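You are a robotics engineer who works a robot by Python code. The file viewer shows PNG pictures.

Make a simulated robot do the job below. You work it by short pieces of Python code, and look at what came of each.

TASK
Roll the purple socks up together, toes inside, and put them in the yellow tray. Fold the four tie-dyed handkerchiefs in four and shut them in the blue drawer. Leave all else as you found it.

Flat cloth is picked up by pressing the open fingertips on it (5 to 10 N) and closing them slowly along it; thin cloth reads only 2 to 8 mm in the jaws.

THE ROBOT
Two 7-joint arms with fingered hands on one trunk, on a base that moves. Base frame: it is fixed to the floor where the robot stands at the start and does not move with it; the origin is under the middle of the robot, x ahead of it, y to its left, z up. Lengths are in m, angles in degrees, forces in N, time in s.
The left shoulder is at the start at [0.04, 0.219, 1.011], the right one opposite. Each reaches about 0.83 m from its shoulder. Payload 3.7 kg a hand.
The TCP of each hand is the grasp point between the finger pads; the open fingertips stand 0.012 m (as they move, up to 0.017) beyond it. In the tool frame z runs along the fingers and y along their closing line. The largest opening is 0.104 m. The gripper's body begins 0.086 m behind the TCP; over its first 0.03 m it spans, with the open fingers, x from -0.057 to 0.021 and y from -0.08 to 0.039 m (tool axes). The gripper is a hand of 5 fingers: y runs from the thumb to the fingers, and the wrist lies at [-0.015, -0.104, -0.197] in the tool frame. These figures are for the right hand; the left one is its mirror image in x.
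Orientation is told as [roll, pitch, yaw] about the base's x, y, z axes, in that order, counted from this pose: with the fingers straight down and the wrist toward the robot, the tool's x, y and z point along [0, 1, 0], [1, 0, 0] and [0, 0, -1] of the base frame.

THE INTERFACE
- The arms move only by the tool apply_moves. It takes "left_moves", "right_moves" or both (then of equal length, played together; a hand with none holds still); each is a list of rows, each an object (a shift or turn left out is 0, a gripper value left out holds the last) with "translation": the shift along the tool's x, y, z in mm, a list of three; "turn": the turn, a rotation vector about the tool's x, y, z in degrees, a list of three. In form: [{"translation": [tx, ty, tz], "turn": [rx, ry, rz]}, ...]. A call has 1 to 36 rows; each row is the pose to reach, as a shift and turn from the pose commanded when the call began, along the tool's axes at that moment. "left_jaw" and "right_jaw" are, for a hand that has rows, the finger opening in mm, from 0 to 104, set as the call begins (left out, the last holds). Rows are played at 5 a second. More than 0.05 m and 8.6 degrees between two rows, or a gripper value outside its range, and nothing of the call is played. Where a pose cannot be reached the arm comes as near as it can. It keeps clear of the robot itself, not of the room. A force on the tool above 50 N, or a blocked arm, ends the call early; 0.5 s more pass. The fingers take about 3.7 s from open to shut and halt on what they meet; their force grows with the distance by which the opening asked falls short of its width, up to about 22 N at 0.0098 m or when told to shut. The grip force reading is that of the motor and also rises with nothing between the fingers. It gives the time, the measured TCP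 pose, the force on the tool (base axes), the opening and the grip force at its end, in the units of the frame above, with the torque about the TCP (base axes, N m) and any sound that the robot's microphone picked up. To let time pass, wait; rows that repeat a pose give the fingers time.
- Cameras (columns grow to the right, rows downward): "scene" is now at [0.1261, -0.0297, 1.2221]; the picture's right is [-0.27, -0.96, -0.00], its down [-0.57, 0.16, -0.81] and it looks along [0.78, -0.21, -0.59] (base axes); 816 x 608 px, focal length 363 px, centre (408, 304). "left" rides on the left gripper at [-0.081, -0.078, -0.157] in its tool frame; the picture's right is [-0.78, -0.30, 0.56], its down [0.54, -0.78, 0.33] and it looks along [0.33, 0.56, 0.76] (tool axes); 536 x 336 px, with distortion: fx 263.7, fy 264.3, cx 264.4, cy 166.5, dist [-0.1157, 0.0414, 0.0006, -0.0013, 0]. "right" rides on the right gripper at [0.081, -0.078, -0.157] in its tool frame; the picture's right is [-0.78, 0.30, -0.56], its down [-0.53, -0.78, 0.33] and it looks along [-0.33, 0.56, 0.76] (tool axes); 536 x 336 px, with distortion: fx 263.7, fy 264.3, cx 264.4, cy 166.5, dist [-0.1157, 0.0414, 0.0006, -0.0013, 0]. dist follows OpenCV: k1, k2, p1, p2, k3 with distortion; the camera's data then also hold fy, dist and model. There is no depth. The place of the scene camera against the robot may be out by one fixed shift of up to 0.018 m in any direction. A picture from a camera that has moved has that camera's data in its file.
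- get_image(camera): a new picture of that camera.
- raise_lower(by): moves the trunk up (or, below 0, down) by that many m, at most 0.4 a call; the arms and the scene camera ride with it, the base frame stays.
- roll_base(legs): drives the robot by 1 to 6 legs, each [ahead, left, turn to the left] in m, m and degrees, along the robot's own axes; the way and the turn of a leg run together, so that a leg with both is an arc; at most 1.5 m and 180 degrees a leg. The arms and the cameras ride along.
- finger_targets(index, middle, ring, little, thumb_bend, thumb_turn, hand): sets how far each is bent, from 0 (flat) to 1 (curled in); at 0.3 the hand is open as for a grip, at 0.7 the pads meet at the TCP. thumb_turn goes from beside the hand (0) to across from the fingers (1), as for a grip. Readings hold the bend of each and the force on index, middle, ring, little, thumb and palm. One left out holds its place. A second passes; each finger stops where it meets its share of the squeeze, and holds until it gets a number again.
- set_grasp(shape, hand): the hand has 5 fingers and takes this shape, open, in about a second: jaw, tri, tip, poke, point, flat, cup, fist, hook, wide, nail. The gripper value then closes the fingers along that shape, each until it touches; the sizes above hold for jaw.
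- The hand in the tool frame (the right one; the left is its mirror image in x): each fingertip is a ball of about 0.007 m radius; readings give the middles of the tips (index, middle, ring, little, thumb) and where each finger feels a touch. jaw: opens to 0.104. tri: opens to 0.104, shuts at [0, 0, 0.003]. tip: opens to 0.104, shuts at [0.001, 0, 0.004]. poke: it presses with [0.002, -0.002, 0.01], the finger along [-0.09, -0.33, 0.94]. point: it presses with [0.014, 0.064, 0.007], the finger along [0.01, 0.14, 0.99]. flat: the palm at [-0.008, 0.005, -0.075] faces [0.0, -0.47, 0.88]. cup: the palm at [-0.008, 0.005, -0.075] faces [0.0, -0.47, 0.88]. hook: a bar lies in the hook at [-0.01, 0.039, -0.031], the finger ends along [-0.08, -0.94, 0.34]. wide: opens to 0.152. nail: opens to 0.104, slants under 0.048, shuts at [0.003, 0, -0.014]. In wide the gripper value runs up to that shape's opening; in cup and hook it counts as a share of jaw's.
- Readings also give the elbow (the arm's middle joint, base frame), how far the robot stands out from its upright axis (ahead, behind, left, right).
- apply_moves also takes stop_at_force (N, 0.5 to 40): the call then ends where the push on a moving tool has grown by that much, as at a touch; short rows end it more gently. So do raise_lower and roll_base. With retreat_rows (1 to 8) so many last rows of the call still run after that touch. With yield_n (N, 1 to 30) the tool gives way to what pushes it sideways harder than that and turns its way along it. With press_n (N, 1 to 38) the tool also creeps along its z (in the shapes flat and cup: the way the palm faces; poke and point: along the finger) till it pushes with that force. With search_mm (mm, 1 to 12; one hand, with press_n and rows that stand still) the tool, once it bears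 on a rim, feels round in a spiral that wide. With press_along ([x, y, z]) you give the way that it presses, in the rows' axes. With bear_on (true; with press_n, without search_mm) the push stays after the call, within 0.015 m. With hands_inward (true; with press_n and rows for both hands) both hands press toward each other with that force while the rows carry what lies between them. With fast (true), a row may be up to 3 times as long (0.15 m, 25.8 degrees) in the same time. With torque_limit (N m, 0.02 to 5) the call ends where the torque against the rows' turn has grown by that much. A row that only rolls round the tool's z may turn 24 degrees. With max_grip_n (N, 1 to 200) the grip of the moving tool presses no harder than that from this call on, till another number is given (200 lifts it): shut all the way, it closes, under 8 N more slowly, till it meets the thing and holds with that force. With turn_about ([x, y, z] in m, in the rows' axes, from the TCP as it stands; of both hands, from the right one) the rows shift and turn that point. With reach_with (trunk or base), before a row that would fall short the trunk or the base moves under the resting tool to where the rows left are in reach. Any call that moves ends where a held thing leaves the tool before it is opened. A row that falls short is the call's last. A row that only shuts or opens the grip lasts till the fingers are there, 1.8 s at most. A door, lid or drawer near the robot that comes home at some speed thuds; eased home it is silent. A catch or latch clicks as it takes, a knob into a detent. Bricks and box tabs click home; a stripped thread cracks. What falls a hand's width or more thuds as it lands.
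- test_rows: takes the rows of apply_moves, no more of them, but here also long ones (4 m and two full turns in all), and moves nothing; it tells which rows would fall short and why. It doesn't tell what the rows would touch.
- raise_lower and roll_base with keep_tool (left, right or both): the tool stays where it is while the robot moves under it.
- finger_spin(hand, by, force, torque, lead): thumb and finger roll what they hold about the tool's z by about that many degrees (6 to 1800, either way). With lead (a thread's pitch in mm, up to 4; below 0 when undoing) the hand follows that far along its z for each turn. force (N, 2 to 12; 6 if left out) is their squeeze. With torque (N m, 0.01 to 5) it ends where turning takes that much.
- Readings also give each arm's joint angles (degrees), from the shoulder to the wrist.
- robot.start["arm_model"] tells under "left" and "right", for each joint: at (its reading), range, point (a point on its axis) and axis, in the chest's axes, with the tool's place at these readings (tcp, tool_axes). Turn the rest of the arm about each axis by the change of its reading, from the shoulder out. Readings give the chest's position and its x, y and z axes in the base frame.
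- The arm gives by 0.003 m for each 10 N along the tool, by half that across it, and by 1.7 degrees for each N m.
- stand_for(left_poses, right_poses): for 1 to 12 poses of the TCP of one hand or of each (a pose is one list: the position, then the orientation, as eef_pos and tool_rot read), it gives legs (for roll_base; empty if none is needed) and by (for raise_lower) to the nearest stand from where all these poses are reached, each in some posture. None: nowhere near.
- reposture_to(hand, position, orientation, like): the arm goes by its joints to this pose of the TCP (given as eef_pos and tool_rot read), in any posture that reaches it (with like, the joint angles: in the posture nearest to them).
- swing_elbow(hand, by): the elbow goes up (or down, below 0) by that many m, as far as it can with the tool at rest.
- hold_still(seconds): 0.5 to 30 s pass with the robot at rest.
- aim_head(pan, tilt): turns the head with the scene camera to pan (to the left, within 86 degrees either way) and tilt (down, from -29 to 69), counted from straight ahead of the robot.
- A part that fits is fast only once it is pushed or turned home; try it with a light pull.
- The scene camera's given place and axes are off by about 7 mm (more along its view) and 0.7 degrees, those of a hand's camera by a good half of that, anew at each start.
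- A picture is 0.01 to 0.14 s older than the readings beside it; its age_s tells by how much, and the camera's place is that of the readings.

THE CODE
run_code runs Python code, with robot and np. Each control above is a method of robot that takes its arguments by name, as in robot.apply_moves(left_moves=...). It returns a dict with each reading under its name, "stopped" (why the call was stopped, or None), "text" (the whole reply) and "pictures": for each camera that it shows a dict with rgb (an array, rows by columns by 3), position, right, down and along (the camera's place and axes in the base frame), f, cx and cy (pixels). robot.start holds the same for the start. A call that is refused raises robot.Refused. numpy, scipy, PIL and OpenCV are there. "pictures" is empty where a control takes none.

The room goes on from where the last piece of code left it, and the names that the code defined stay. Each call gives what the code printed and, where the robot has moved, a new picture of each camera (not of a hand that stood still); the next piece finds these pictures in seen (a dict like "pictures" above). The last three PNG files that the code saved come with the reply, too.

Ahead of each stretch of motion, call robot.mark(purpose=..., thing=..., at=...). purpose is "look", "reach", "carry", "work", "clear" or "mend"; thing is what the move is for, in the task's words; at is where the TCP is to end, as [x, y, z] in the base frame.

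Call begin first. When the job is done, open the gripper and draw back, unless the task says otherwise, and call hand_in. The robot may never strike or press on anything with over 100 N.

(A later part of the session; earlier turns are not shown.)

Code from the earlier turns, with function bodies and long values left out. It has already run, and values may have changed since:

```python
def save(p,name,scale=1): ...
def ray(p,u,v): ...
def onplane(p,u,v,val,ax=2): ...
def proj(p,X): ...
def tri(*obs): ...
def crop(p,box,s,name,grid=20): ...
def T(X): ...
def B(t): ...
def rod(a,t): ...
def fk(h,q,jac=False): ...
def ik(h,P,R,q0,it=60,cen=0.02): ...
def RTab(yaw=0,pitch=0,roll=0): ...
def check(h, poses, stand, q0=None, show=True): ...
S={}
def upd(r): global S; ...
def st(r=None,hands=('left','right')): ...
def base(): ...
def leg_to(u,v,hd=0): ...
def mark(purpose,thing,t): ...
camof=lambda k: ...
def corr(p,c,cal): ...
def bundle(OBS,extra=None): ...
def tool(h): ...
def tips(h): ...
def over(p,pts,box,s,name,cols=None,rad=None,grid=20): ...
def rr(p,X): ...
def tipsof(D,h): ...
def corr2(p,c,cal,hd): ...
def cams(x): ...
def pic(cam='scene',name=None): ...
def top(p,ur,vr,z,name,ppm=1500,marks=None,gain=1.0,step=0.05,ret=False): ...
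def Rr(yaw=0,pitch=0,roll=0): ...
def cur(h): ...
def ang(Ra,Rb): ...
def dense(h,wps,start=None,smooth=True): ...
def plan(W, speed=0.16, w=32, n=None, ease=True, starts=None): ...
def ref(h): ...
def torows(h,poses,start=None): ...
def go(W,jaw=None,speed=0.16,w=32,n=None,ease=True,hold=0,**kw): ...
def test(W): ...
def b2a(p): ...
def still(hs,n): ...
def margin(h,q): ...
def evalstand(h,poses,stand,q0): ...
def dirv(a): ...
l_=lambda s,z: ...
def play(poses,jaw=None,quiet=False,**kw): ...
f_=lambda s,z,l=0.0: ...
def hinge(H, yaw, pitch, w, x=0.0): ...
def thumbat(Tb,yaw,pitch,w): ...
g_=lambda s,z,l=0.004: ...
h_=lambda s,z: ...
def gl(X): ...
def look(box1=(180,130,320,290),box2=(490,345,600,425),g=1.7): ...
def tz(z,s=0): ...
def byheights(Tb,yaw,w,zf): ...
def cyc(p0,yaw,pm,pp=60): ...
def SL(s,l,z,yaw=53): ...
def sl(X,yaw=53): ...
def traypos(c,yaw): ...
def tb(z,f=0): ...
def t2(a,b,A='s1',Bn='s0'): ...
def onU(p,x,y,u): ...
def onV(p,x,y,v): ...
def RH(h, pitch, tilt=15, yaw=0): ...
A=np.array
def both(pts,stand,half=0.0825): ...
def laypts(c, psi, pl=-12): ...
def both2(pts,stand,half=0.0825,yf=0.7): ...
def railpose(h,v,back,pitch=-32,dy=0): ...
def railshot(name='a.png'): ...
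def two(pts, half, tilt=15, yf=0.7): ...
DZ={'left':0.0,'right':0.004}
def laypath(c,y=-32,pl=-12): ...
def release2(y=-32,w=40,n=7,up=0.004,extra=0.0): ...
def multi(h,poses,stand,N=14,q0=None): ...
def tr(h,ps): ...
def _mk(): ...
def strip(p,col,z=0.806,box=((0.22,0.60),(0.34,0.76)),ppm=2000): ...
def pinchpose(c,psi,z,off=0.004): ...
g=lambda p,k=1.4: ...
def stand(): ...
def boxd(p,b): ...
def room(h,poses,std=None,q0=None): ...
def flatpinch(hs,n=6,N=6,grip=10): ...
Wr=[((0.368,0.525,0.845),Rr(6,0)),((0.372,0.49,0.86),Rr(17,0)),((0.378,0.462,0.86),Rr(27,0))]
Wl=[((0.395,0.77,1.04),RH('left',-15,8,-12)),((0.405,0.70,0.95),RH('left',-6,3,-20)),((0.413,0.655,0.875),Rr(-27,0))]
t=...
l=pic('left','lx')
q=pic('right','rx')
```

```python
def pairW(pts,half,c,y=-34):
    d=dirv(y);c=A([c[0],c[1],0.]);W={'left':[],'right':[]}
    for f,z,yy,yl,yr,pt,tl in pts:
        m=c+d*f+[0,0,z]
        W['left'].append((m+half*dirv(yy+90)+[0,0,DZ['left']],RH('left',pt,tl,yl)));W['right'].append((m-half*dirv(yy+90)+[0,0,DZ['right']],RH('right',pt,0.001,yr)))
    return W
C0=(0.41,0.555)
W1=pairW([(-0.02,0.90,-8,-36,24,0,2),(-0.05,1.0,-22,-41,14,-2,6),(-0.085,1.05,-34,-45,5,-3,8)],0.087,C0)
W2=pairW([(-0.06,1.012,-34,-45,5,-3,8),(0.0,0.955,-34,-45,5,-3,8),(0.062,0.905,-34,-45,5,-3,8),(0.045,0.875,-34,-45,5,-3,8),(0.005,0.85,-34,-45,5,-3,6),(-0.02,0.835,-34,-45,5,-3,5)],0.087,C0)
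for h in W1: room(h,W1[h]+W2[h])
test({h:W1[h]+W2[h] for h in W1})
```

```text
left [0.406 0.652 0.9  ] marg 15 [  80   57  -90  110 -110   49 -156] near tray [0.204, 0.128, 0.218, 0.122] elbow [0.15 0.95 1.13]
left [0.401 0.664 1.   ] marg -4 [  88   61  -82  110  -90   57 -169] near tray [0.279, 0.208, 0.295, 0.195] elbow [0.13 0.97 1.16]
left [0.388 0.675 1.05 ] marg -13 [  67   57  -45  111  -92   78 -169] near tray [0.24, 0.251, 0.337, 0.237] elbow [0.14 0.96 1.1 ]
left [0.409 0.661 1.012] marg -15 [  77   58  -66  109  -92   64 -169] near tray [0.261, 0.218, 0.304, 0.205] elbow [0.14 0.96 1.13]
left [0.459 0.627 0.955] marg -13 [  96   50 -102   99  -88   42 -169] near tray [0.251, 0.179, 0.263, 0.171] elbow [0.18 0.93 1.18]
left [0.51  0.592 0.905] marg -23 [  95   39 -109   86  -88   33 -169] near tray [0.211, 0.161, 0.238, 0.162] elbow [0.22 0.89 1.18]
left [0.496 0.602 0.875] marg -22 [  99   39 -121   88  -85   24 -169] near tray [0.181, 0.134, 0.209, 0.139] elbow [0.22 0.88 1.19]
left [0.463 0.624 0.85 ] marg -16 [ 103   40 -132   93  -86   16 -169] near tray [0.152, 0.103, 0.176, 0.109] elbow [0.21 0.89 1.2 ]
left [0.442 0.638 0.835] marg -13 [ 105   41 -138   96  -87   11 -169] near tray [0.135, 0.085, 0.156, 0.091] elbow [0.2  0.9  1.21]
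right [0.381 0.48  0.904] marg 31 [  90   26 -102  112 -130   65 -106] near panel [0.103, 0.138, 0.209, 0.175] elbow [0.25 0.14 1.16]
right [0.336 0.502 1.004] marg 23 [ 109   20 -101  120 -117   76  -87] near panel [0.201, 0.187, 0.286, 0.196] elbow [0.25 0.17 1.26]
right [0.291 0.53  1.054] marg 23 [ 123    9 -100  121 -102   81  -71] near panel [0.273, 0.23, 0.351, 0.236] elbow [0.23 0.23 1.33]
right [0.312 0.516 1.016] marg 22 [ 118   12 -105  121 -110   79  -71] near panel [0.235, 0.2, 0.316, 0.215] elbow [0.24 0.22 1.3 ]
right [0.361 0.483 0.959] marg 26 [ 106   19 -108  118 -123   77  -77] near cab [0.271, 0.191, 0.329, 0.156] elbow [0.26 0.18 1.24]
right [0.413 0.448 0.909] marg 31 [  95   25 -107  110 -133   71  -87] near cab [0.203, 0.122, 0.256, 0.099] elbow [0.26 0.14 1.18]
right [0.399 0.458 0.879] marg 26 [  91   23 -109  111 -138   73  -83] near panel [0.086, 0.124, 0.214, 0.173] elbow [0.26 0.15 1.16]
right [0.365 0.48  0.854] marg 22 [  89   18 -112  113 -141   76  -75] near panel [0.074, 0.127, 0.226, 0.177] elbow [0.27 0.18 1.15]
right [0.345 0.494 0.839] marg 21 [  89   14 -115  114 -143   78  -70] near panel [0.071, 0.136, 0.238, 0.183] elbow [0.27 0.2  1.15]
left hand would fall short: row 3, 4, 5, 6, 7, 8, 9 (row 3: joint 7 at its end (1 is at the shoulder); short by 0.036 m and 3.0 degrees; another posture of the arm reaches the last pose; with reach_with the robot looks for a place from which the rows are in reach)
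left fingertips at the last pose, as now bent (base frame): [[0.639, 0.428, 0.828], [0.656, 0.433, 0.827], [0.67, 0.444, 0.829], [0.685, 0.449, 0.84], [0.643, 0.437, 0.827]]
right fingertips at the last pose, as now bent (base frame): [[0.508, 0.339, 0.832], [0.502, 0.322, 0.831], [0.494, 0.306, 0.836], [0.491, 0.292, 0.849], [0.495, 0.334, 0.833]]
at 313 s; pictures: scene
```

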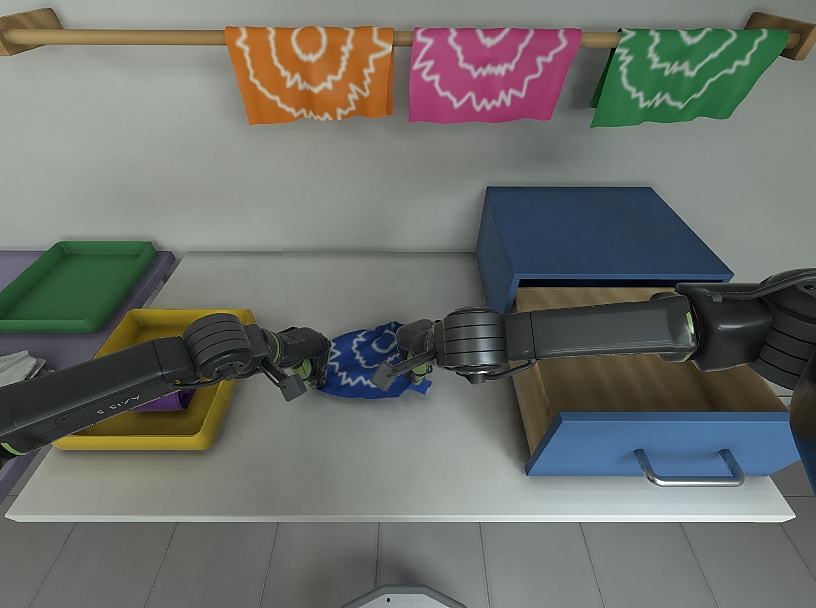

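```python
def pairW(pts,half,c,y=-34):
    d=dirv(y);c=A([c[0],c[1],0.]);W={'left':[],'right':[]}
    for f,z,yy,yl,yr,pl,pr,tl in pts:
        m=c+d*f+[0,0,z]
        W['left'].append((m+half*dirv(yy+90)+[0,0,DZ['left']],RH('left',pl,tl,yl)));W['right'].append((m-half*dirv(yy+90)+[0,0,DZ['right']],RH('right',pr,0.001,yr)))
    return W
W1=pairW([(-0.02,0.90,-8,-35,24,-8,0,2),(-0.05,1.0,-22,-37,16,-19,-2,3),(-0.085,1.05,-34,-42,8,-25,-4,4)],0.087,C0)
W2=pairW([(-0.06,1.012,-34,-42,8,-25,-4,4),(0.0,0.955,-34,-42,8,-22,-4,4),(0.062,0.905,-34,-42,8,-19,-4,4),(0.045,0.875,-34,-42,8,-16,-4,4),(0.005,0.85,-34,-42,8,-13,-3,4),(-0.02,0.835,-34,-42,8,-12,-3,4)],0.087,C0)
room('left',W1['left']+W2['left'])
test({h:W1[h]+W2[h] for h in W1})
def camgap(pl,pr):
    def sph(h,p):
        t,R=p;sx=1 if h=='right' else -1
        return [(A(t)+R@[0.081*sx,-0.078,-0.157],0.03),(A(t)+R@[0.005*sx,0.045,-0.06],0.018),(A(t)+R@[-0.018*sx,-0.02,-0.1],0.042),(A(t)+R@[-0.016*sx,-0.06,-0.15],0.04),(A(t)+R@[-0.015*sx,-0.104,-0.197],0.045)]
    return round(min(np.linalg.norm(a-b)-ra-rb for a,ra in sph('left',pl) for b,rb in sph('right',pr)),3)
print([camgap(a,b) for a,b in zip(W1['left']+W2['left'],W1['right']+W2['right'])])
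```

```text
left [0.406 0.652 0.9  ] marg 21 [  77   61  -90  115 -119   40 -151] near tray [0.185, 0.121, 0.202, 0.115] elbow [0.12 0.97 1.12]
left [0.401 0.664 1.   ] marg 13 [  88   71  -90  121 -106   34 -159] near tray [0.254, 0.195, 0.259, 0.181] elbow [0.08 0.99 1.16]
left [0.388 0.675 1.05 ] marg -9 [ 123   74 -123  123  -90   23 -169] near tray [0.285, 0.234, 0.287, 0.217] elbow [0.05 1.   1.21]
left [0.409 0.661 1.012] marg -4 [ 127   65 -138  118  -90    9 -169] near tray [0.247, 0.2, 0.252, 0.185] elbow [0.08 0.98 1.24]
left [0.459 0.627 0.955] marg 8 [ 116   49 -139  105 -122    0 -132] near tray [0.201, 0.163, 0.218, 0.156] elbow [0.16 0.93 1.24]
left [0.51  0.592 0.905] marg 10 [ 107   35 -137   89 -126   -3 -124] near tray [0.166, 0.147, 0.203, 0.152] elbow [0.22 0.87 1.22]
left [0.496 0.602 0.875] marg 9 [ 104   36 -138   90 -125   -2 -126] near tray [0.144, 0.123, 0.182, 0.132] elbow [0.22 0.87 1.21]
left [0.463 0.624 0.85 ] marg 10 [ 102   41 -137   95 -123    2 -133] near tray [0.124, 0.094, 0.157, 0.104] elbow [0.2 0.9 1.2]
left [0.442 0.638 0.835] marg 13 [  99   46 -133   98 -123    4 -139] near tray [0.109, 0.076, 0.139, 0.087] elbow [0.19 0.92 1.18]
left hand would fall short: row 3, 6 (row 3: joint 7 at its end (1 is at the shoulder); short by 0.015 m and 2.0 degrees; another posture of the arm reaches the last pose; with reach_with the robot looks for a place from which the rows are in reach)
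left fingertips at the last pose, as now bent (base frame): [[0.64, 0.428, 0.829], [0.656, 0.433, 0.828], [0.67, 0.445, 0.83], [0.684, 0.452, 0.841], [0.643, 0.437, 0.827]]
right fingertips at the last pose, as now bent (base frame): [[0.507, 0.339, 0.832], [0.502, 0.322, 0.831], [0.495, 0.306, 0.836], [0.493, 0.292, 0.849], [0.495, 0.334, 0.833]]
[np.float64(0.066), np.float64(0.07), np.float64(0.073), np.float64(0.073), np.float64(0.069), np.float64(0.066), np.float64(0.063), np.float64(0.059), np.float64(0.058)]
at 313 s; pictures: scene
```

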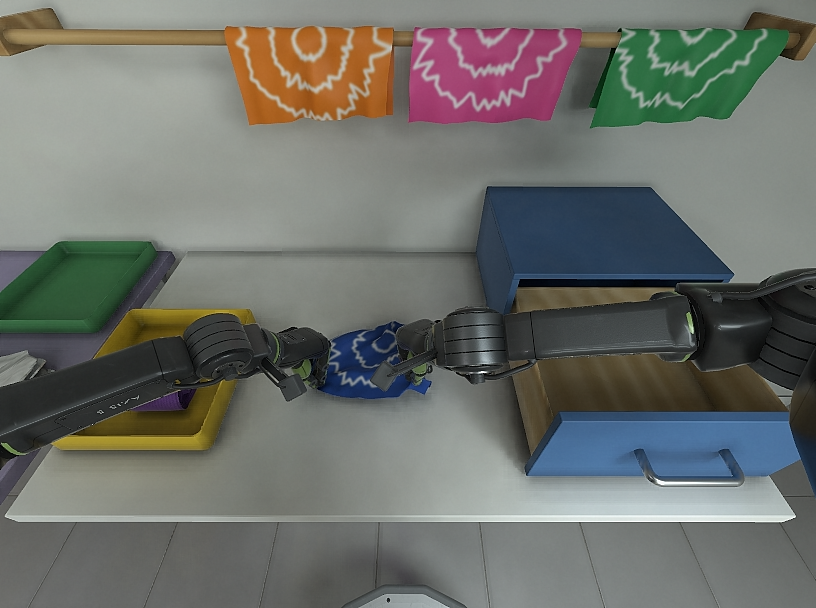

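```python
W1=pairW([(-0.02,0.90,-8,-33,24,-7,0,1),(-0.05,1.0,-22,-31,14,-15,-2,1),(-0.085,1.05,-34,-30,6,-18,-4,1)],0.087,C0)
W2=pairW([(-0.06,1.012,-34,-31,6,-17,-4,1),(0.0,0.955,-34,-34,6,-15,-4,1),(0.062,0.905,-34,-37,6,-13,-4,1),(0.045,0.875,-34,-38,6,-11,-4,1),(0.005,0.85,-34,-39,6,-9,-3,1),(-0.02,0.835,-34,-39,6,-8,-3,1)],0.087,C0)
print([float(camgap(a,b)) for a,b in zip(W1['left']+W2['left'],W1['right']+W2['right'])])
def reach(W):
    t=robot.test_rows(**{h+'_moves':torows(h,[(A(a,float),b) for a,b in W[h]]) for h in W})['text'].split('\n')[0];print(t[:200]);return t.startswith('every')
if reach({h:W1[h]+W2[h] for h in W1}):
    mark('mend','blue handkerchief',W1['right'][-1][0])
    go(W1,speed=0.14)
    p=pic('scene','sx');q=pic('right','rx');l=pic('left','lx')
    crop(g(p),(220,240,440,450),5,'a.png')
```

```text
[0.058, 0.042, 0.027, 0.029, 0.034, 0.039, 0.04, 0.039, 0.039]
every row is in reach
t 316.2 stopped: None
  left T [0.3871 0.6743 1.0469] rpyT [ -0.8 -17.7 -30.3] F [-0.4 -0.4 -0.6] w 0.0 g 9.8 ff [0.0, 0.1, 0.0, 0.1, 0.0, 0.0] q [  70   70  -57  127 -112   56 -150]
  right T [0.2916 0.5294 1.0519] rpyT [-0.2 -3.9  6. ] F [ 0.1 -0.1 -0.3] w 0.0 g 9.8 ff [0.1, 0.0, 0.0, 0.0, 0.0, 0.0] q [ 106   11  -86  121 -113   98  -77]
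at 316 s; pictures: scene, right, left, a.png
```

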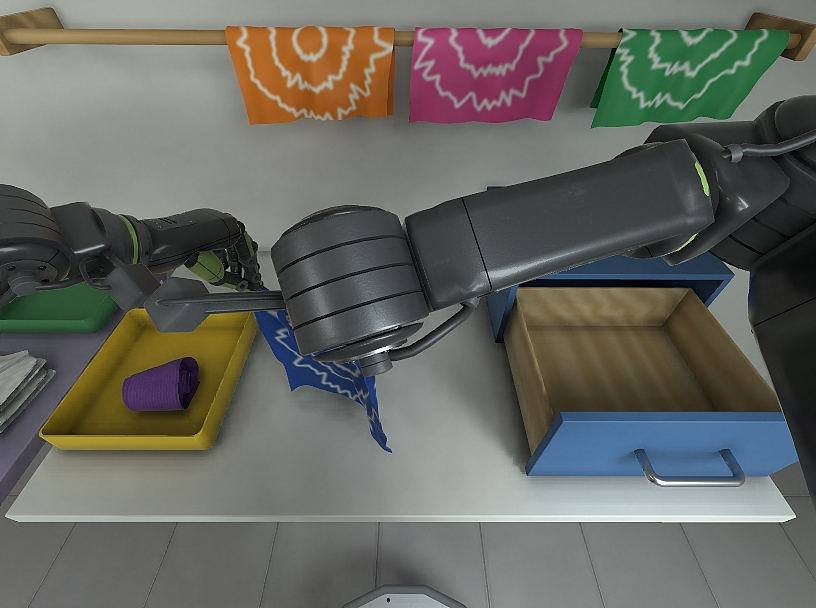

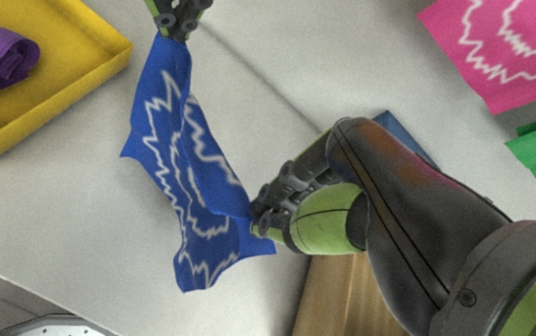

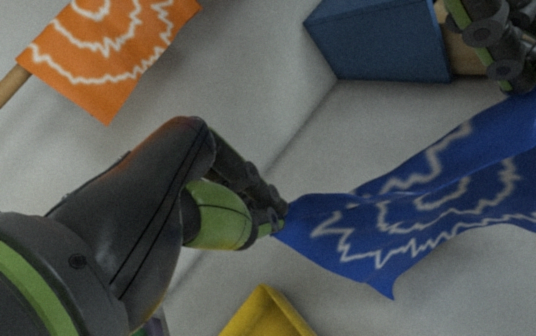

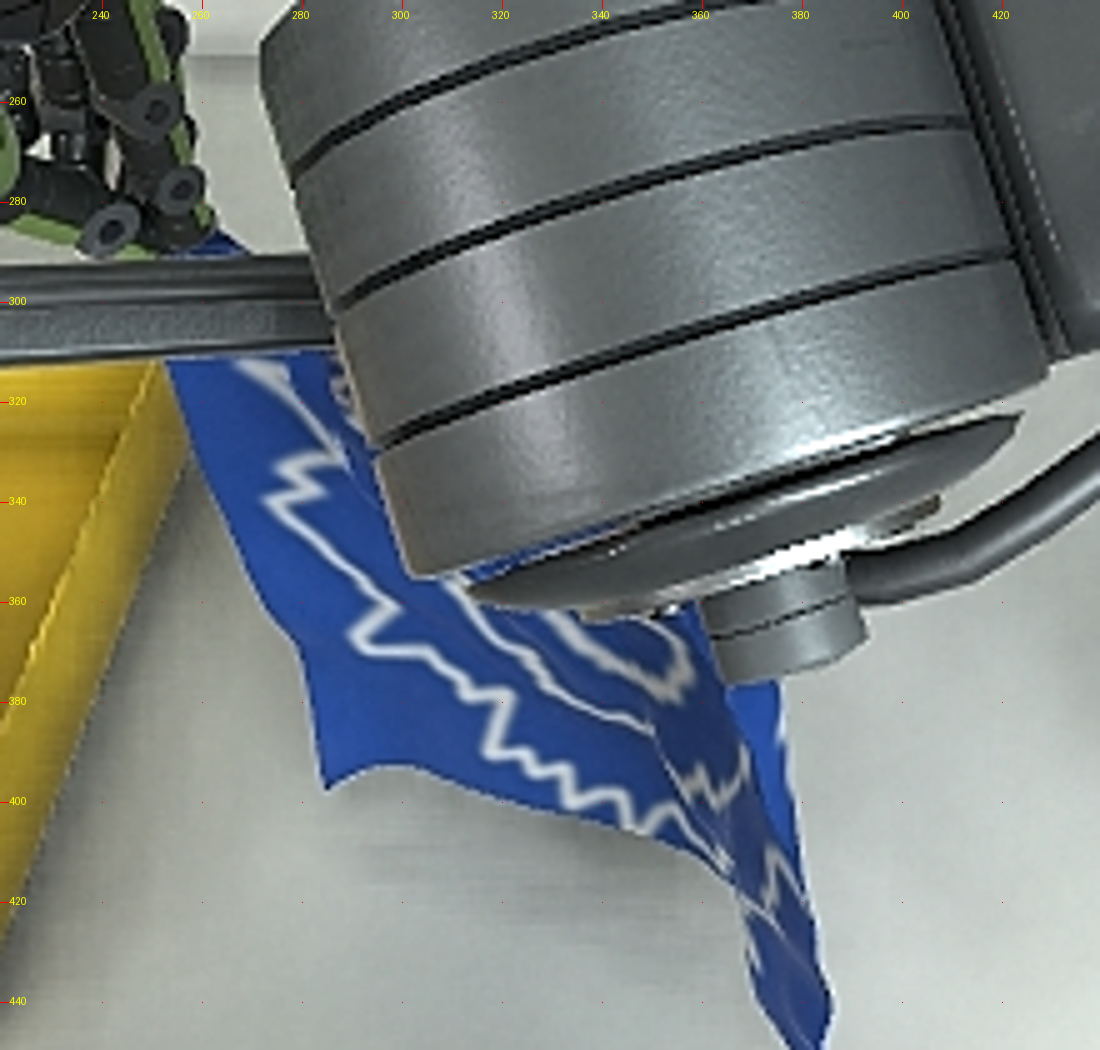

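```python
d=dirv(-34);e=dirv(56);c3=A([C0[0],C0[1],0])
def rel(t): return np.round([ (t-c3)@d,(t-c3)@e,t[2]],3)
for k,o in {'L':(('sx',285,397),('rx',120,156),('lx',394,300)),'R':(('sx',391,452),('rx',183,292))}.items():
    X,er=tri(*o);print(k,np.round(T(X),3),rel(T(X)),er)
print(rel(cur('left')[0]),rel(cur('right')[0]))
crop(g(q),(100,20,320,310),4,'a.png')
```

```text
L [0.36  0.67  0.828] [-0.106  0.068  0.828] [0.0112, 0.0057, 0.0056]
R [0.255 0.495 0.838] [-0.095 -0.136  0.838] [0.001, 0.001]
[-0.086  0.086  1.047] [-0.084 -0.087  1.052]
at 316 s; pictures: a.png
```

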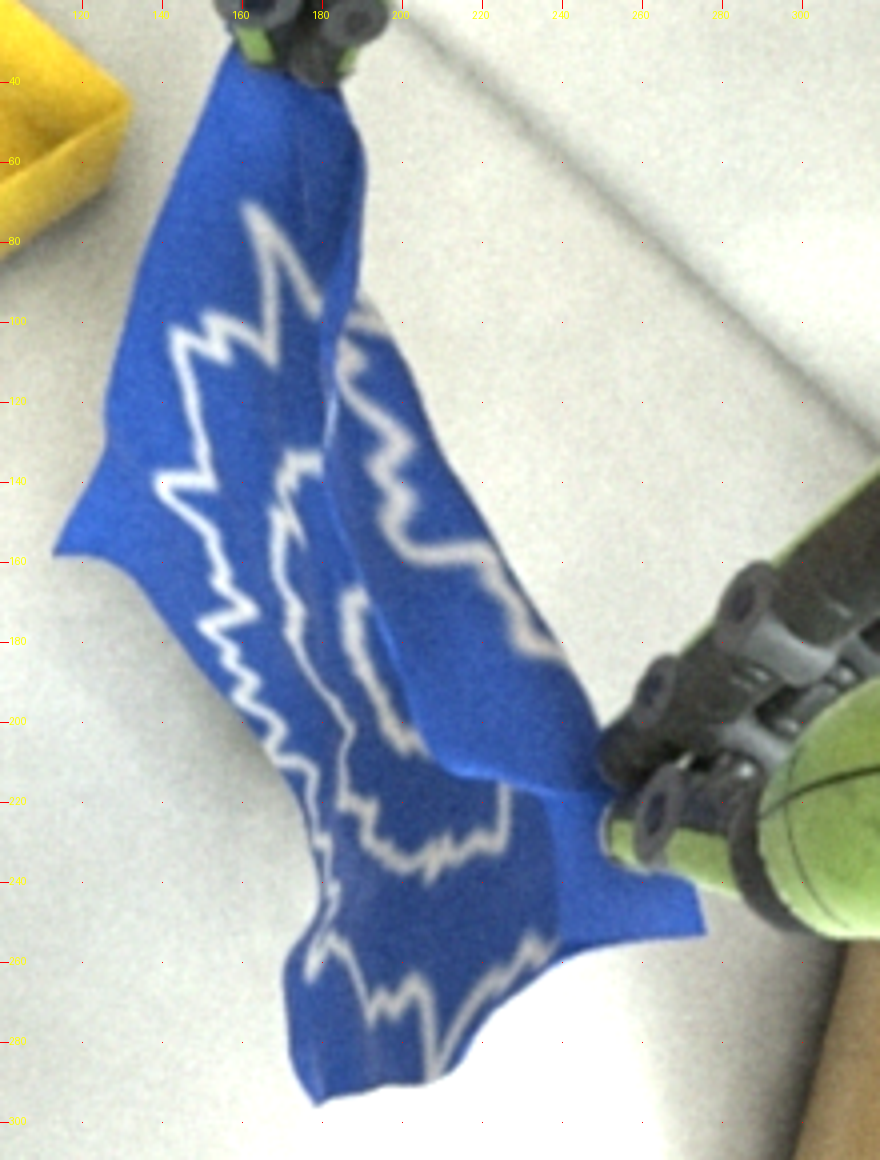

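```python
W2=pairW([(-0.058,1.012,-34,-31,6,-17,-4,1),(0.002,0.955,-34,-34,6,-15,-4,1),(0.068,0.905,-34,-37,6,-13,-4,1),(0.05,0.875,-34,-38,6,-11,-4,1),(0.012,0.852,-34,-39,6,-9,-3,1),(-0.01,0.842,-34,-39,6,-8,-3,1)],0.088,C0)
mark('work','blue handkerchief',W2['right'][-1][0])
go(W2,speed=0.11)
p=pic('scene','sx');q=pic('right','rx');l=pic('left','lx')
top(q,(0.25,0.60),(0.38,0.76),0.806,'a.png',ppm=2500,gain=1.3,step=0.02)
top(l,(0.25,0.60),(0.38,0.76),0.803,'b.png',ppm=2500,gain=1.5,step=0.02)
top(p,(0.25,0.60),(0.38,0.76),0.803,'c.png',ppm=2500,gain=1.4,step=0.02)
```

```text
t 320.2 stopped: None
  left T [0.4495 0.6347 0.8386] rpyT [ -1.   -7.9 -39. ] F [-0.1 -0.4 -0.2] w 0.0 g 10.4 ff [0.1, 0.0, 0.0, 0.0, 0.0, 0.0] q [  58   51  -72  100 -119   41 -168]
  right T [0.352  0.487  0.8435] rpyT [-0.  -3.   5.9] F [-0.3 -0.   0.3] w 0.0 g 9.7 ff [0.1, 0.0, 0.0, 0.1, 0.0, 0.0] q [  83   18 -107  114 -146   81  -78]
at 320 s; pictures: scene, right, left, a.png, b.png, c.png
```

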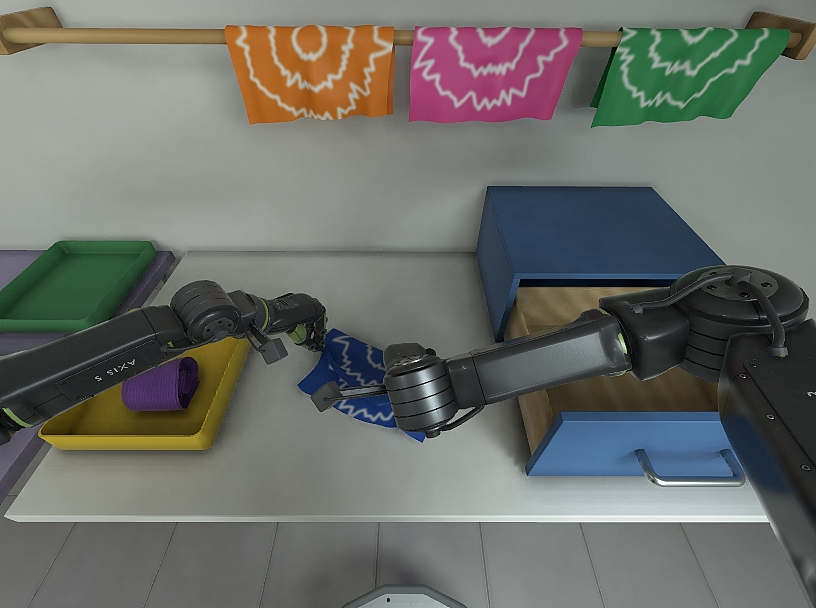

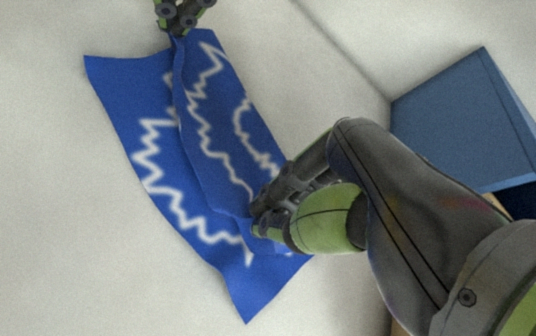

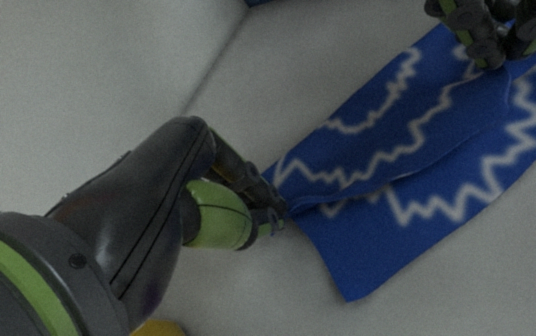

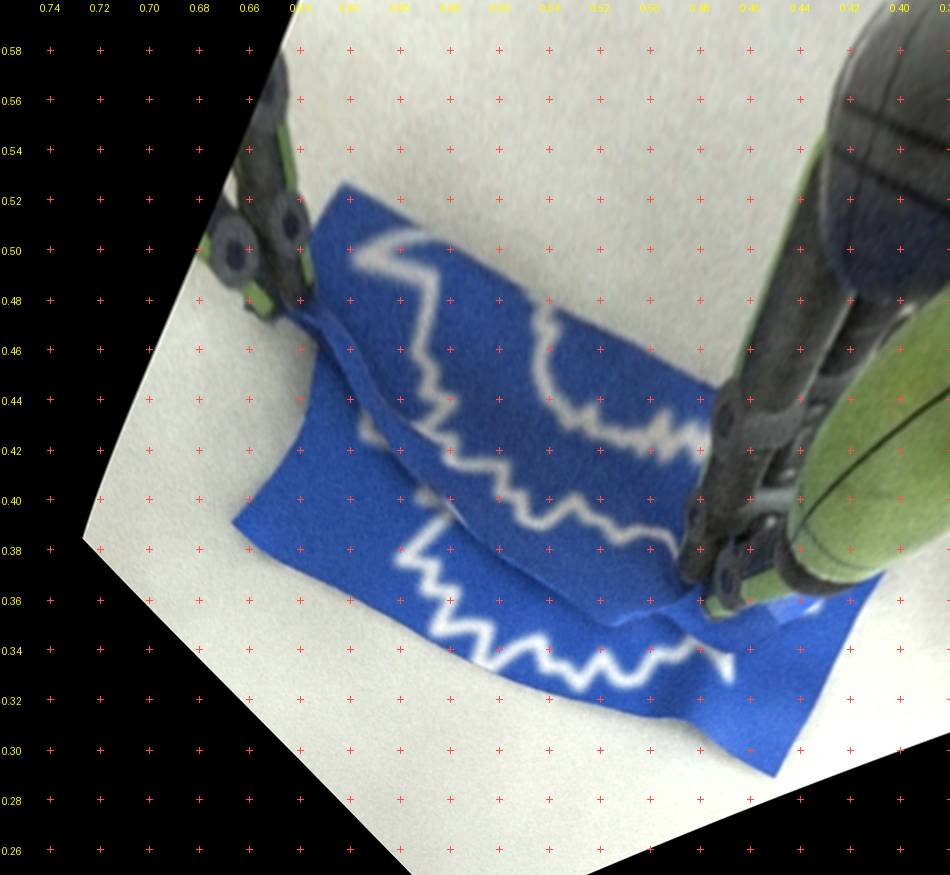

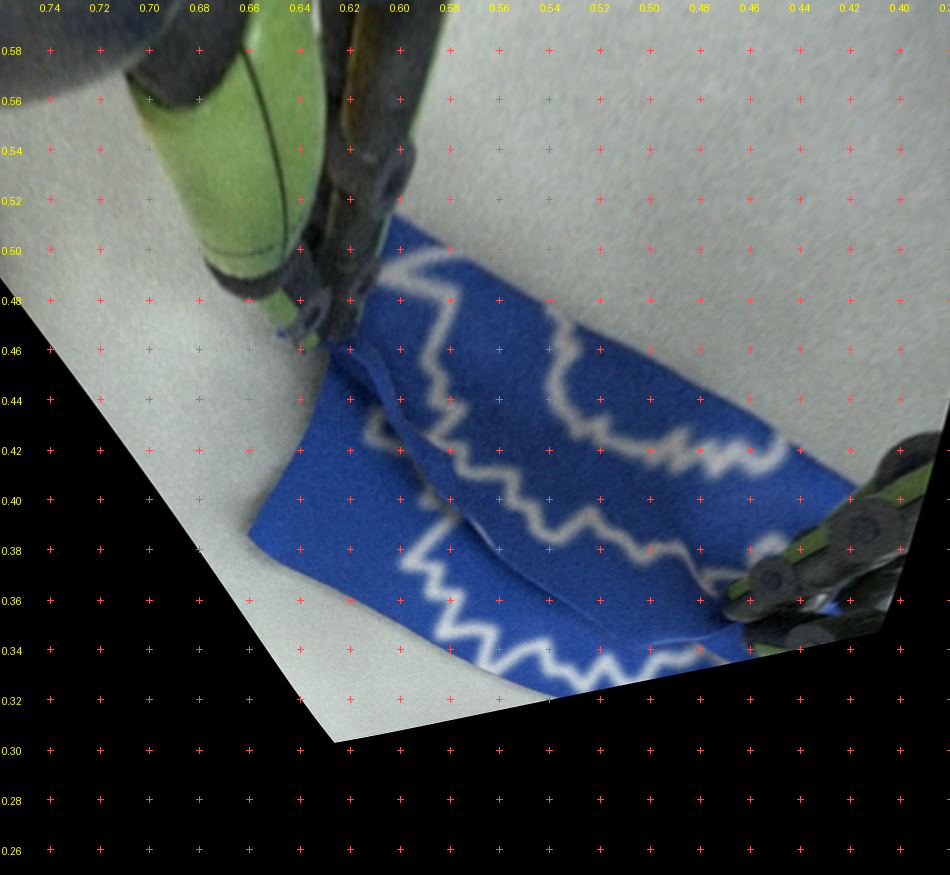

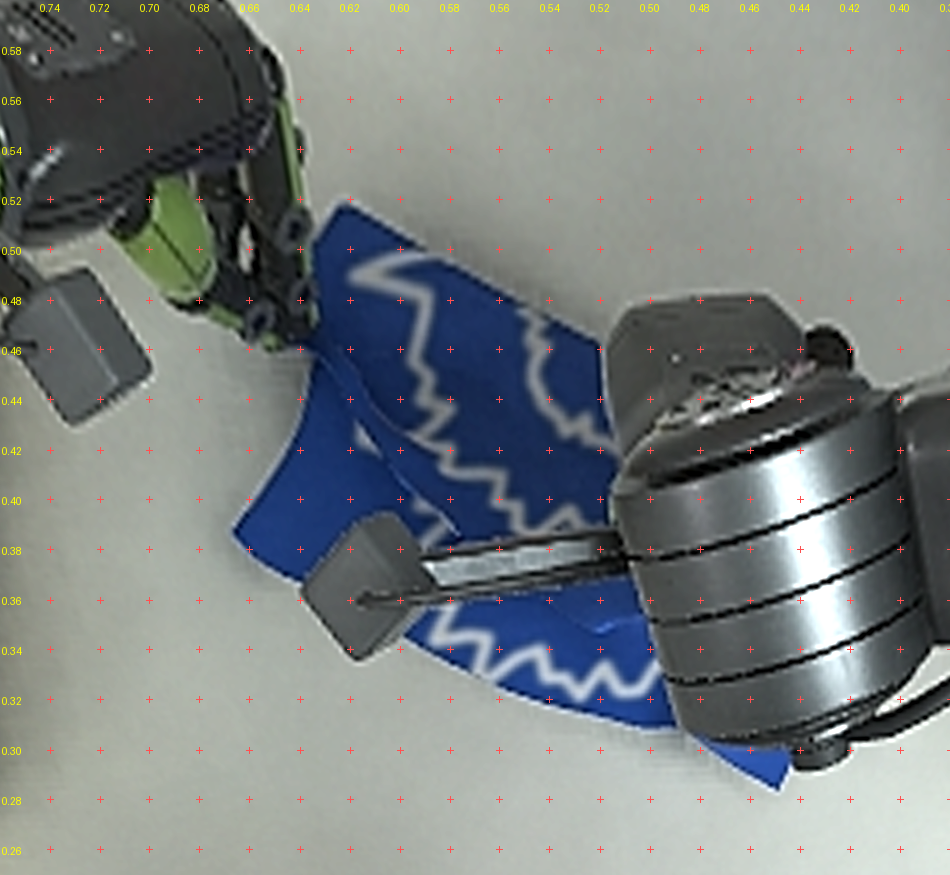

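```python
W={'left':[((0.418,0.645,0.836),RH('left',-6,1,-40)),((0.394,0.652,0.824),RH('left',-4,1,-41))],'right':[((0.338,0.481,0.840),Rr(9,-2)),((0.326,0.475,0.829),Rr(12,-1))]}
room('right',W['right'])
if reach(W):
    mark('work','blue handkerchief',W['right'][-1][0])
    go(W,speed=0.07)
    p=pic('scene','sx');q=pic('right','rx');l=pic('left','lx')
    top(q,(0.25,0.60),(0.38,0.76),0.808,'a.png',ppm=2500,gain=1.3,step=0.02)
    top(l,(0.25,0.60),(0.38,0.76),0.805,'b.png',ppm=2500,gain=1.5,step=0.02)
```

```text
right [0.338 0.481 0.84 ] marg 19 [  86   19 -112  117 -145   77  -76] near panel [0.058, 0.118, 0.218, 0.166] elbow [0.26 0.17 1.13]
right [0.326 0.475 0.829] marg 17 [  84   22 -112  119 -147   76  -79] near panel [0.044, 0.106, 0.208, 0.156] elbow [0.26 0.16 1.12]
every row is in reach
t 322.0 stopped: None
  left T [0.3924 0.6526 0.8216] rpyT [ -0.9  -3.7 -40.9] F [-0.  -0.5  0.4] w 0.0 g 10.5 ff [0.0, 0.0, 0.0, 0.0, 0.1, 0.1] q [  55   57  -74  109 -120   43 -166]
  right T [0.3257 0.4746 0.827 ] rpyT [ 0.1 -0.9 11.7] F [-0.1 -0.2  0.5] w 0.0 g 9.5 ff [0.1, 0.1, 0.0, 0.0, 0.1, 0.0] q [  82   22 -110  119 -148   77  -81]
at 322 s; pictures: scene, right, left, a.png, b.png
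```

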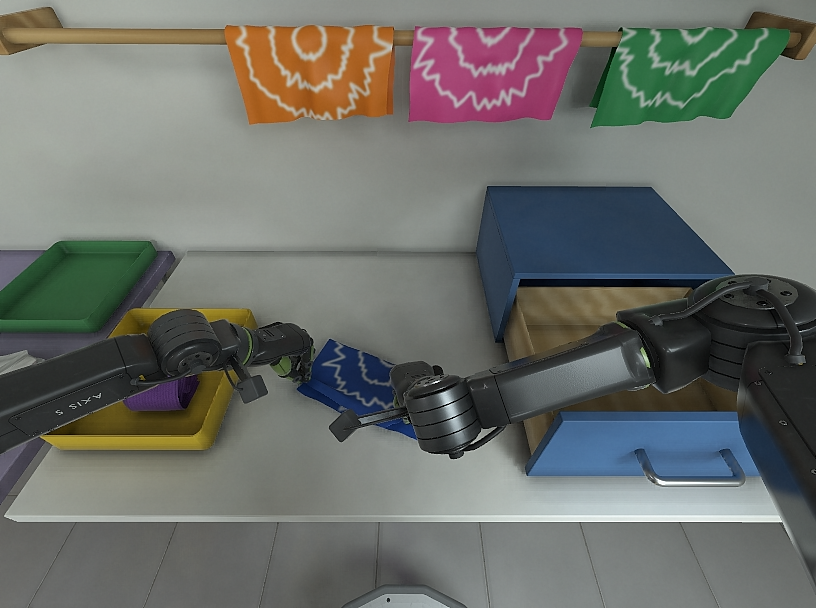

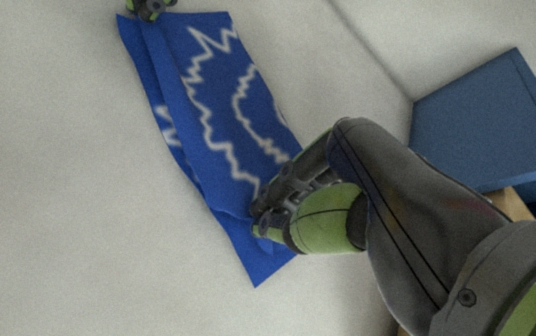

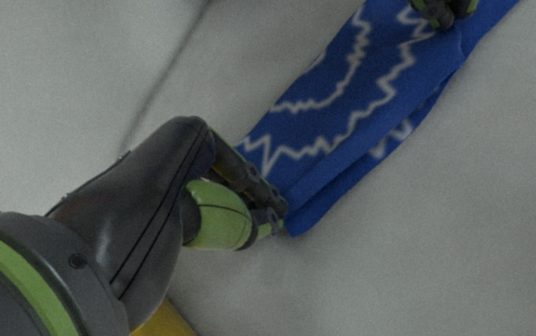

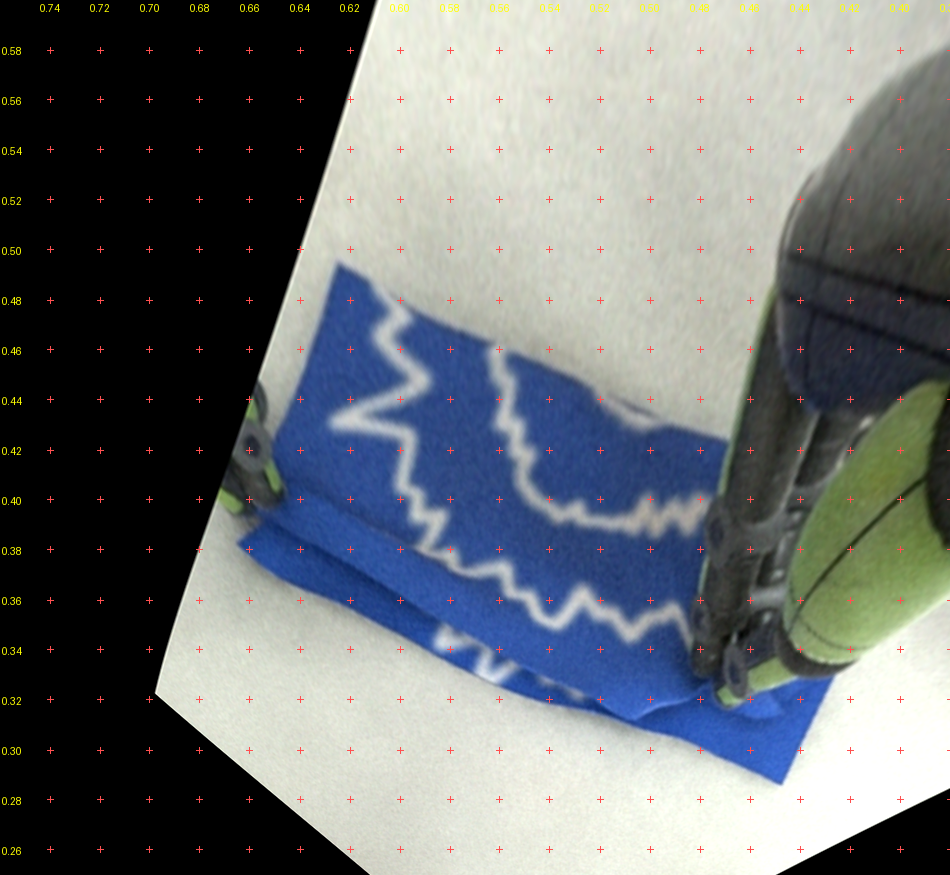

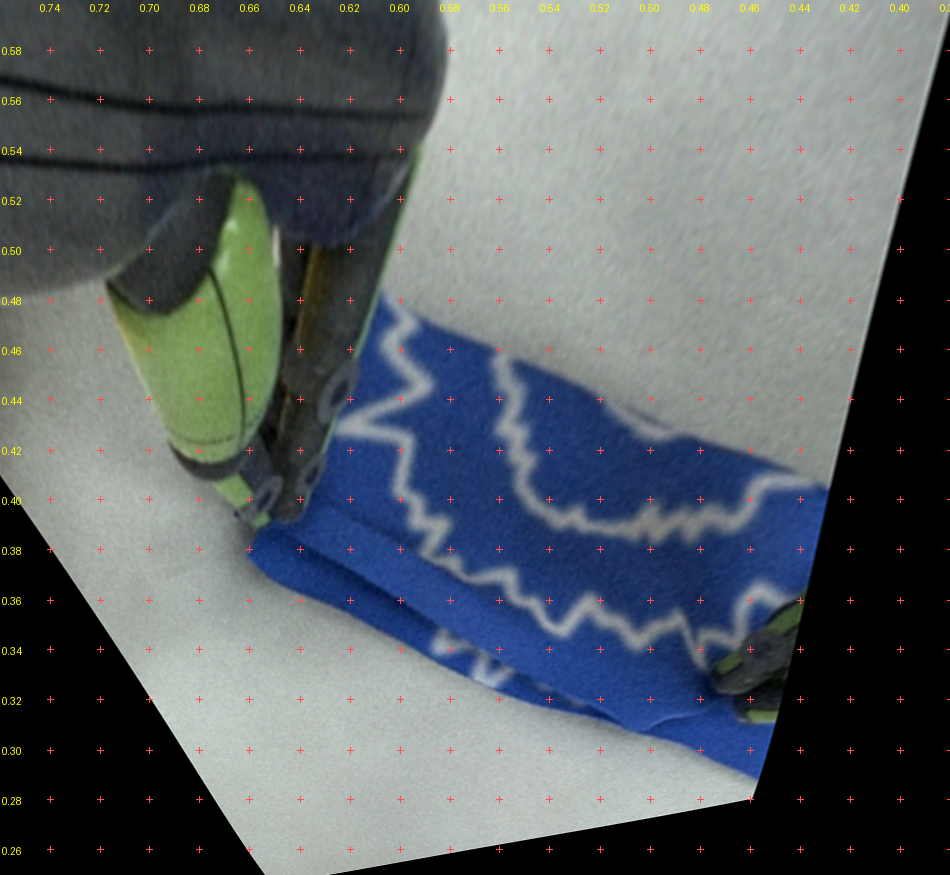

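```python
mark('clear','blue handkerchief',(0.33,0.49,0.90))
release2(-25,36,n=6,up=0.004,extra=0.003)
for yaw in(56,60,63,66):
    print(yaw,tr('right',[((0.33,0.49,0.89),Rr(20,0)),((0.385,0.535,0.88),Rr(yaw,0)),((0.385,0.535,0.815),Rr(yaw,0))]))
for std in[stand(),(-0.03,0.48,1.16,0),(-0.03,0.44,1.16,0),(-0.08,0.48,1.16,8),(-0.05,0.48,1.16,8),(-0.08,0.48,1.22,0),(-0.08,0.48,1.10,0),(-0.08,0.40,1.16,0)]:
    print(np.round(std,2),[evalstand('right',[((0.385,0.535,0.88),Rr(40,0)),((0.385,0.535,0.815),Rr(y_,0))],std,S['right_joint angles'])[1] for y_ in(56,60,66,72)])
```

```text
t 323.8 stopped: None
  left T [0.3748 0.6613 0.8281] rpyT [ -1.   -3.7 -40.9] F [-0.  -0.4  0.1] w 0.0334 g 0.0 ff [0.0, 0.1, 0.0, 0.1, 0.0, 0.0] q [  54   61  -73  113 -121   43 -165]
  right T [0.3075 0.4833 0.8345] rpyT [ 0.1 -0.9 11.7] F [-0.3 -0.   0.2] w 0.0349 g 0.1 ff [0.1, 0.0, 0.0, 0.0, 0.0, 0.0] q [  82   20 -109  122 -147   81  -78]
56 every row is in reach
60 every row is in reach
63 every row is in reach
66 every row is in reach
[-0.08  0.48  1.16  0.1 ] [31, 24, 9, -18]
[-0.03  0.48  1.16  0.  ] [32, 35, 27, 18]
[-0.03  0.44  1.16  0.  ] [32, 35, 30, 19]
[-0.08  0.48  1.16  8.  ] [35, 30, 20, 4]
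[-0.05  0.48  1.16  8.  ] [30, 34, 28, 19]
[-0.08  0.48  1.22  0.  ] [31, 27, 13, -16]
[-0.08  0.48  1.1   0.  ] [27, 19, 6, -22]
[-0.08  0.4   1.16  0.  ] [27, 25, 11, -14]
at 324 s; pictures: scene, right, left
```

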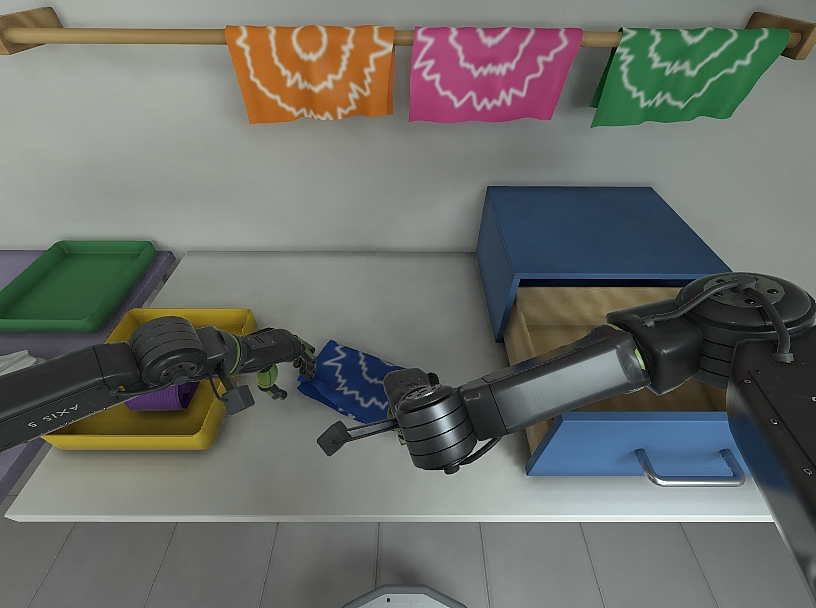

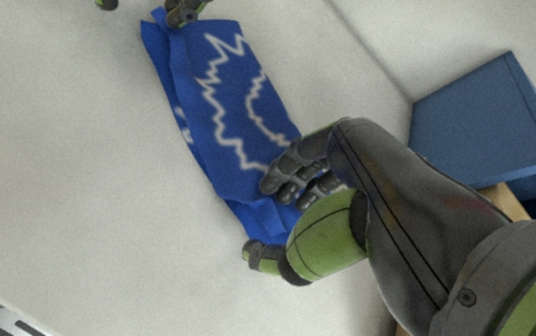

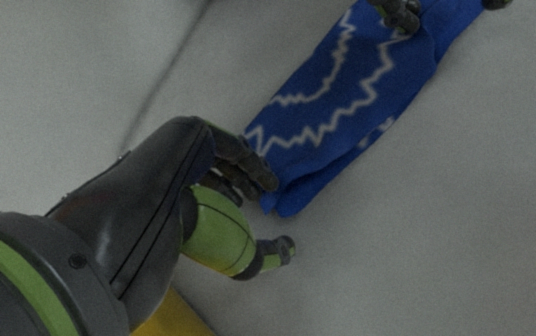

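```python
Pl,Rl=ref('left');Pr,Rr_=ref('right')
W={'left':[(Pl+[0,0.005,0.04],Rl),((0.385,0.73,0.93),RH('left',-10,3,-33)),((0.39,0.78,0.98),RH('left',-15,5,-30))],
   'right':[(Pr+[0.005,0.003,0.035],Rr(18,0)),((0.35,0.51,0.895),Rr(42,0)),((0.385,0.535,0.885),Rr(64,0))]}
if reach(W):
    mark('reach','blue handkerchief',(0.385,0.535,0.815))
    go(W,jaw={'right':64},speed=0.16)
    p=pic('scene','sx');q=pic('right','rx');l=pic('left','lx')
    top(q,(0.25,0.55),(0.38,0.72),0.807,'a.png',ppm=2800,gain=1.3,step=0.02)
    top(l,(0.25,0.55),(0.38,0.72),0.804,'b.png',ppm=2800,gain=1.5,step=0.02)
    top(p,(0.25,0.55),(0.38,0.72),0.805,'c.png',ppm=2800,gain=1.4,step=0.02)
```

```text
left hand would fall short: row 3 (row 3: joint 7 at its end (1 is at the shoulder); short by 0.025 m and 2.0 degrees; another posture of the arm reaches the last pose; with reach_with the robot looks
at 324 s; pictures: scene
```

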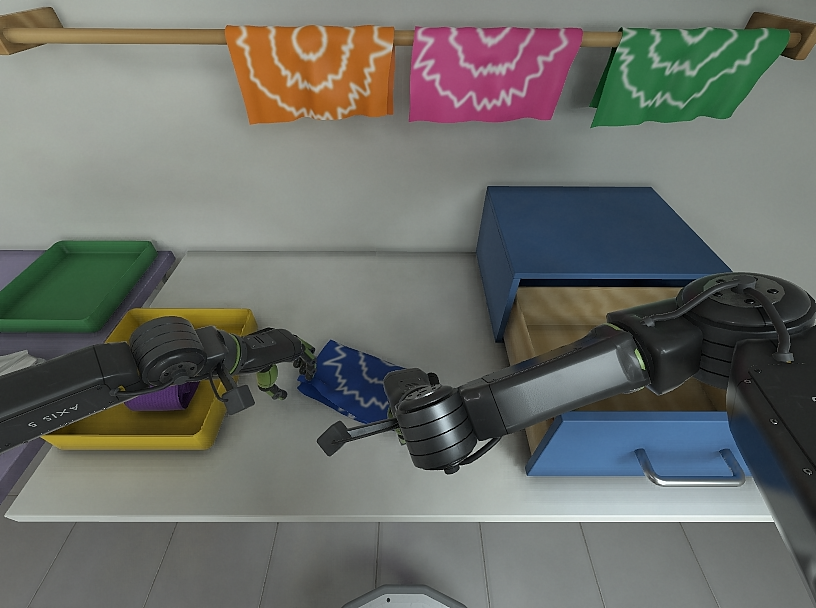

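```python
W['left']=[(Pl+[0,0.005,0.04],RH('left',-6,1,-37)),((0.39,0.715,0.93),RH('left',-10,1,-26)),((0.41,0.75,0.98),RH('left',-12,1,-20))]
if reach(W):
    mark('reach','blue handkerchief',(0.385,0.535,0.815))
    go(W,jaw={'right':64},speed=0.16)
    p=pic('scene','sx');q=pic('right','rx');l=pic('left','lx')
    top(q,(0.25,0.55),(0.38,0.72),0.807,'a.png',ppm=2800,gain=1.3,step=0.02)
    top(l,(0.25,0.55),(0.38,0.72),0.804,'b.png',ppm=2800,gain=1.5,step=0.02)
    top(p,(0.25,0.55),(0.38,0.72),0.805,'c.png',ppm=2800,gain=1.4,step=0.02)
```

```text
every row is in reach
t 326.4 stopped: None
  left T [0.4092 0.7509 0.9775] rpyT [ -1.2 -11.8 -19.9] F [-0.1 -0.   0.1] w 0.0334 g 0.1 ff [0.0, 0.1, 0.0, 0.1, 0.0, 0.0] q [  63   75  -61  120 -116   51 -150]
  right T [0.385  0.5347 0.8826] rpyT [ 0.3  0.3 63.7] F [-0.8  0.   0.4] w 0.0653 g 0.0 ff [0.0, 0.1, 0.1, 0.1, 0.0, 0.1] q [  94   20 -110   96 -100   35 -160]
at 326 s; pictures: scene, right, left, a.png, b.png, c.png
```

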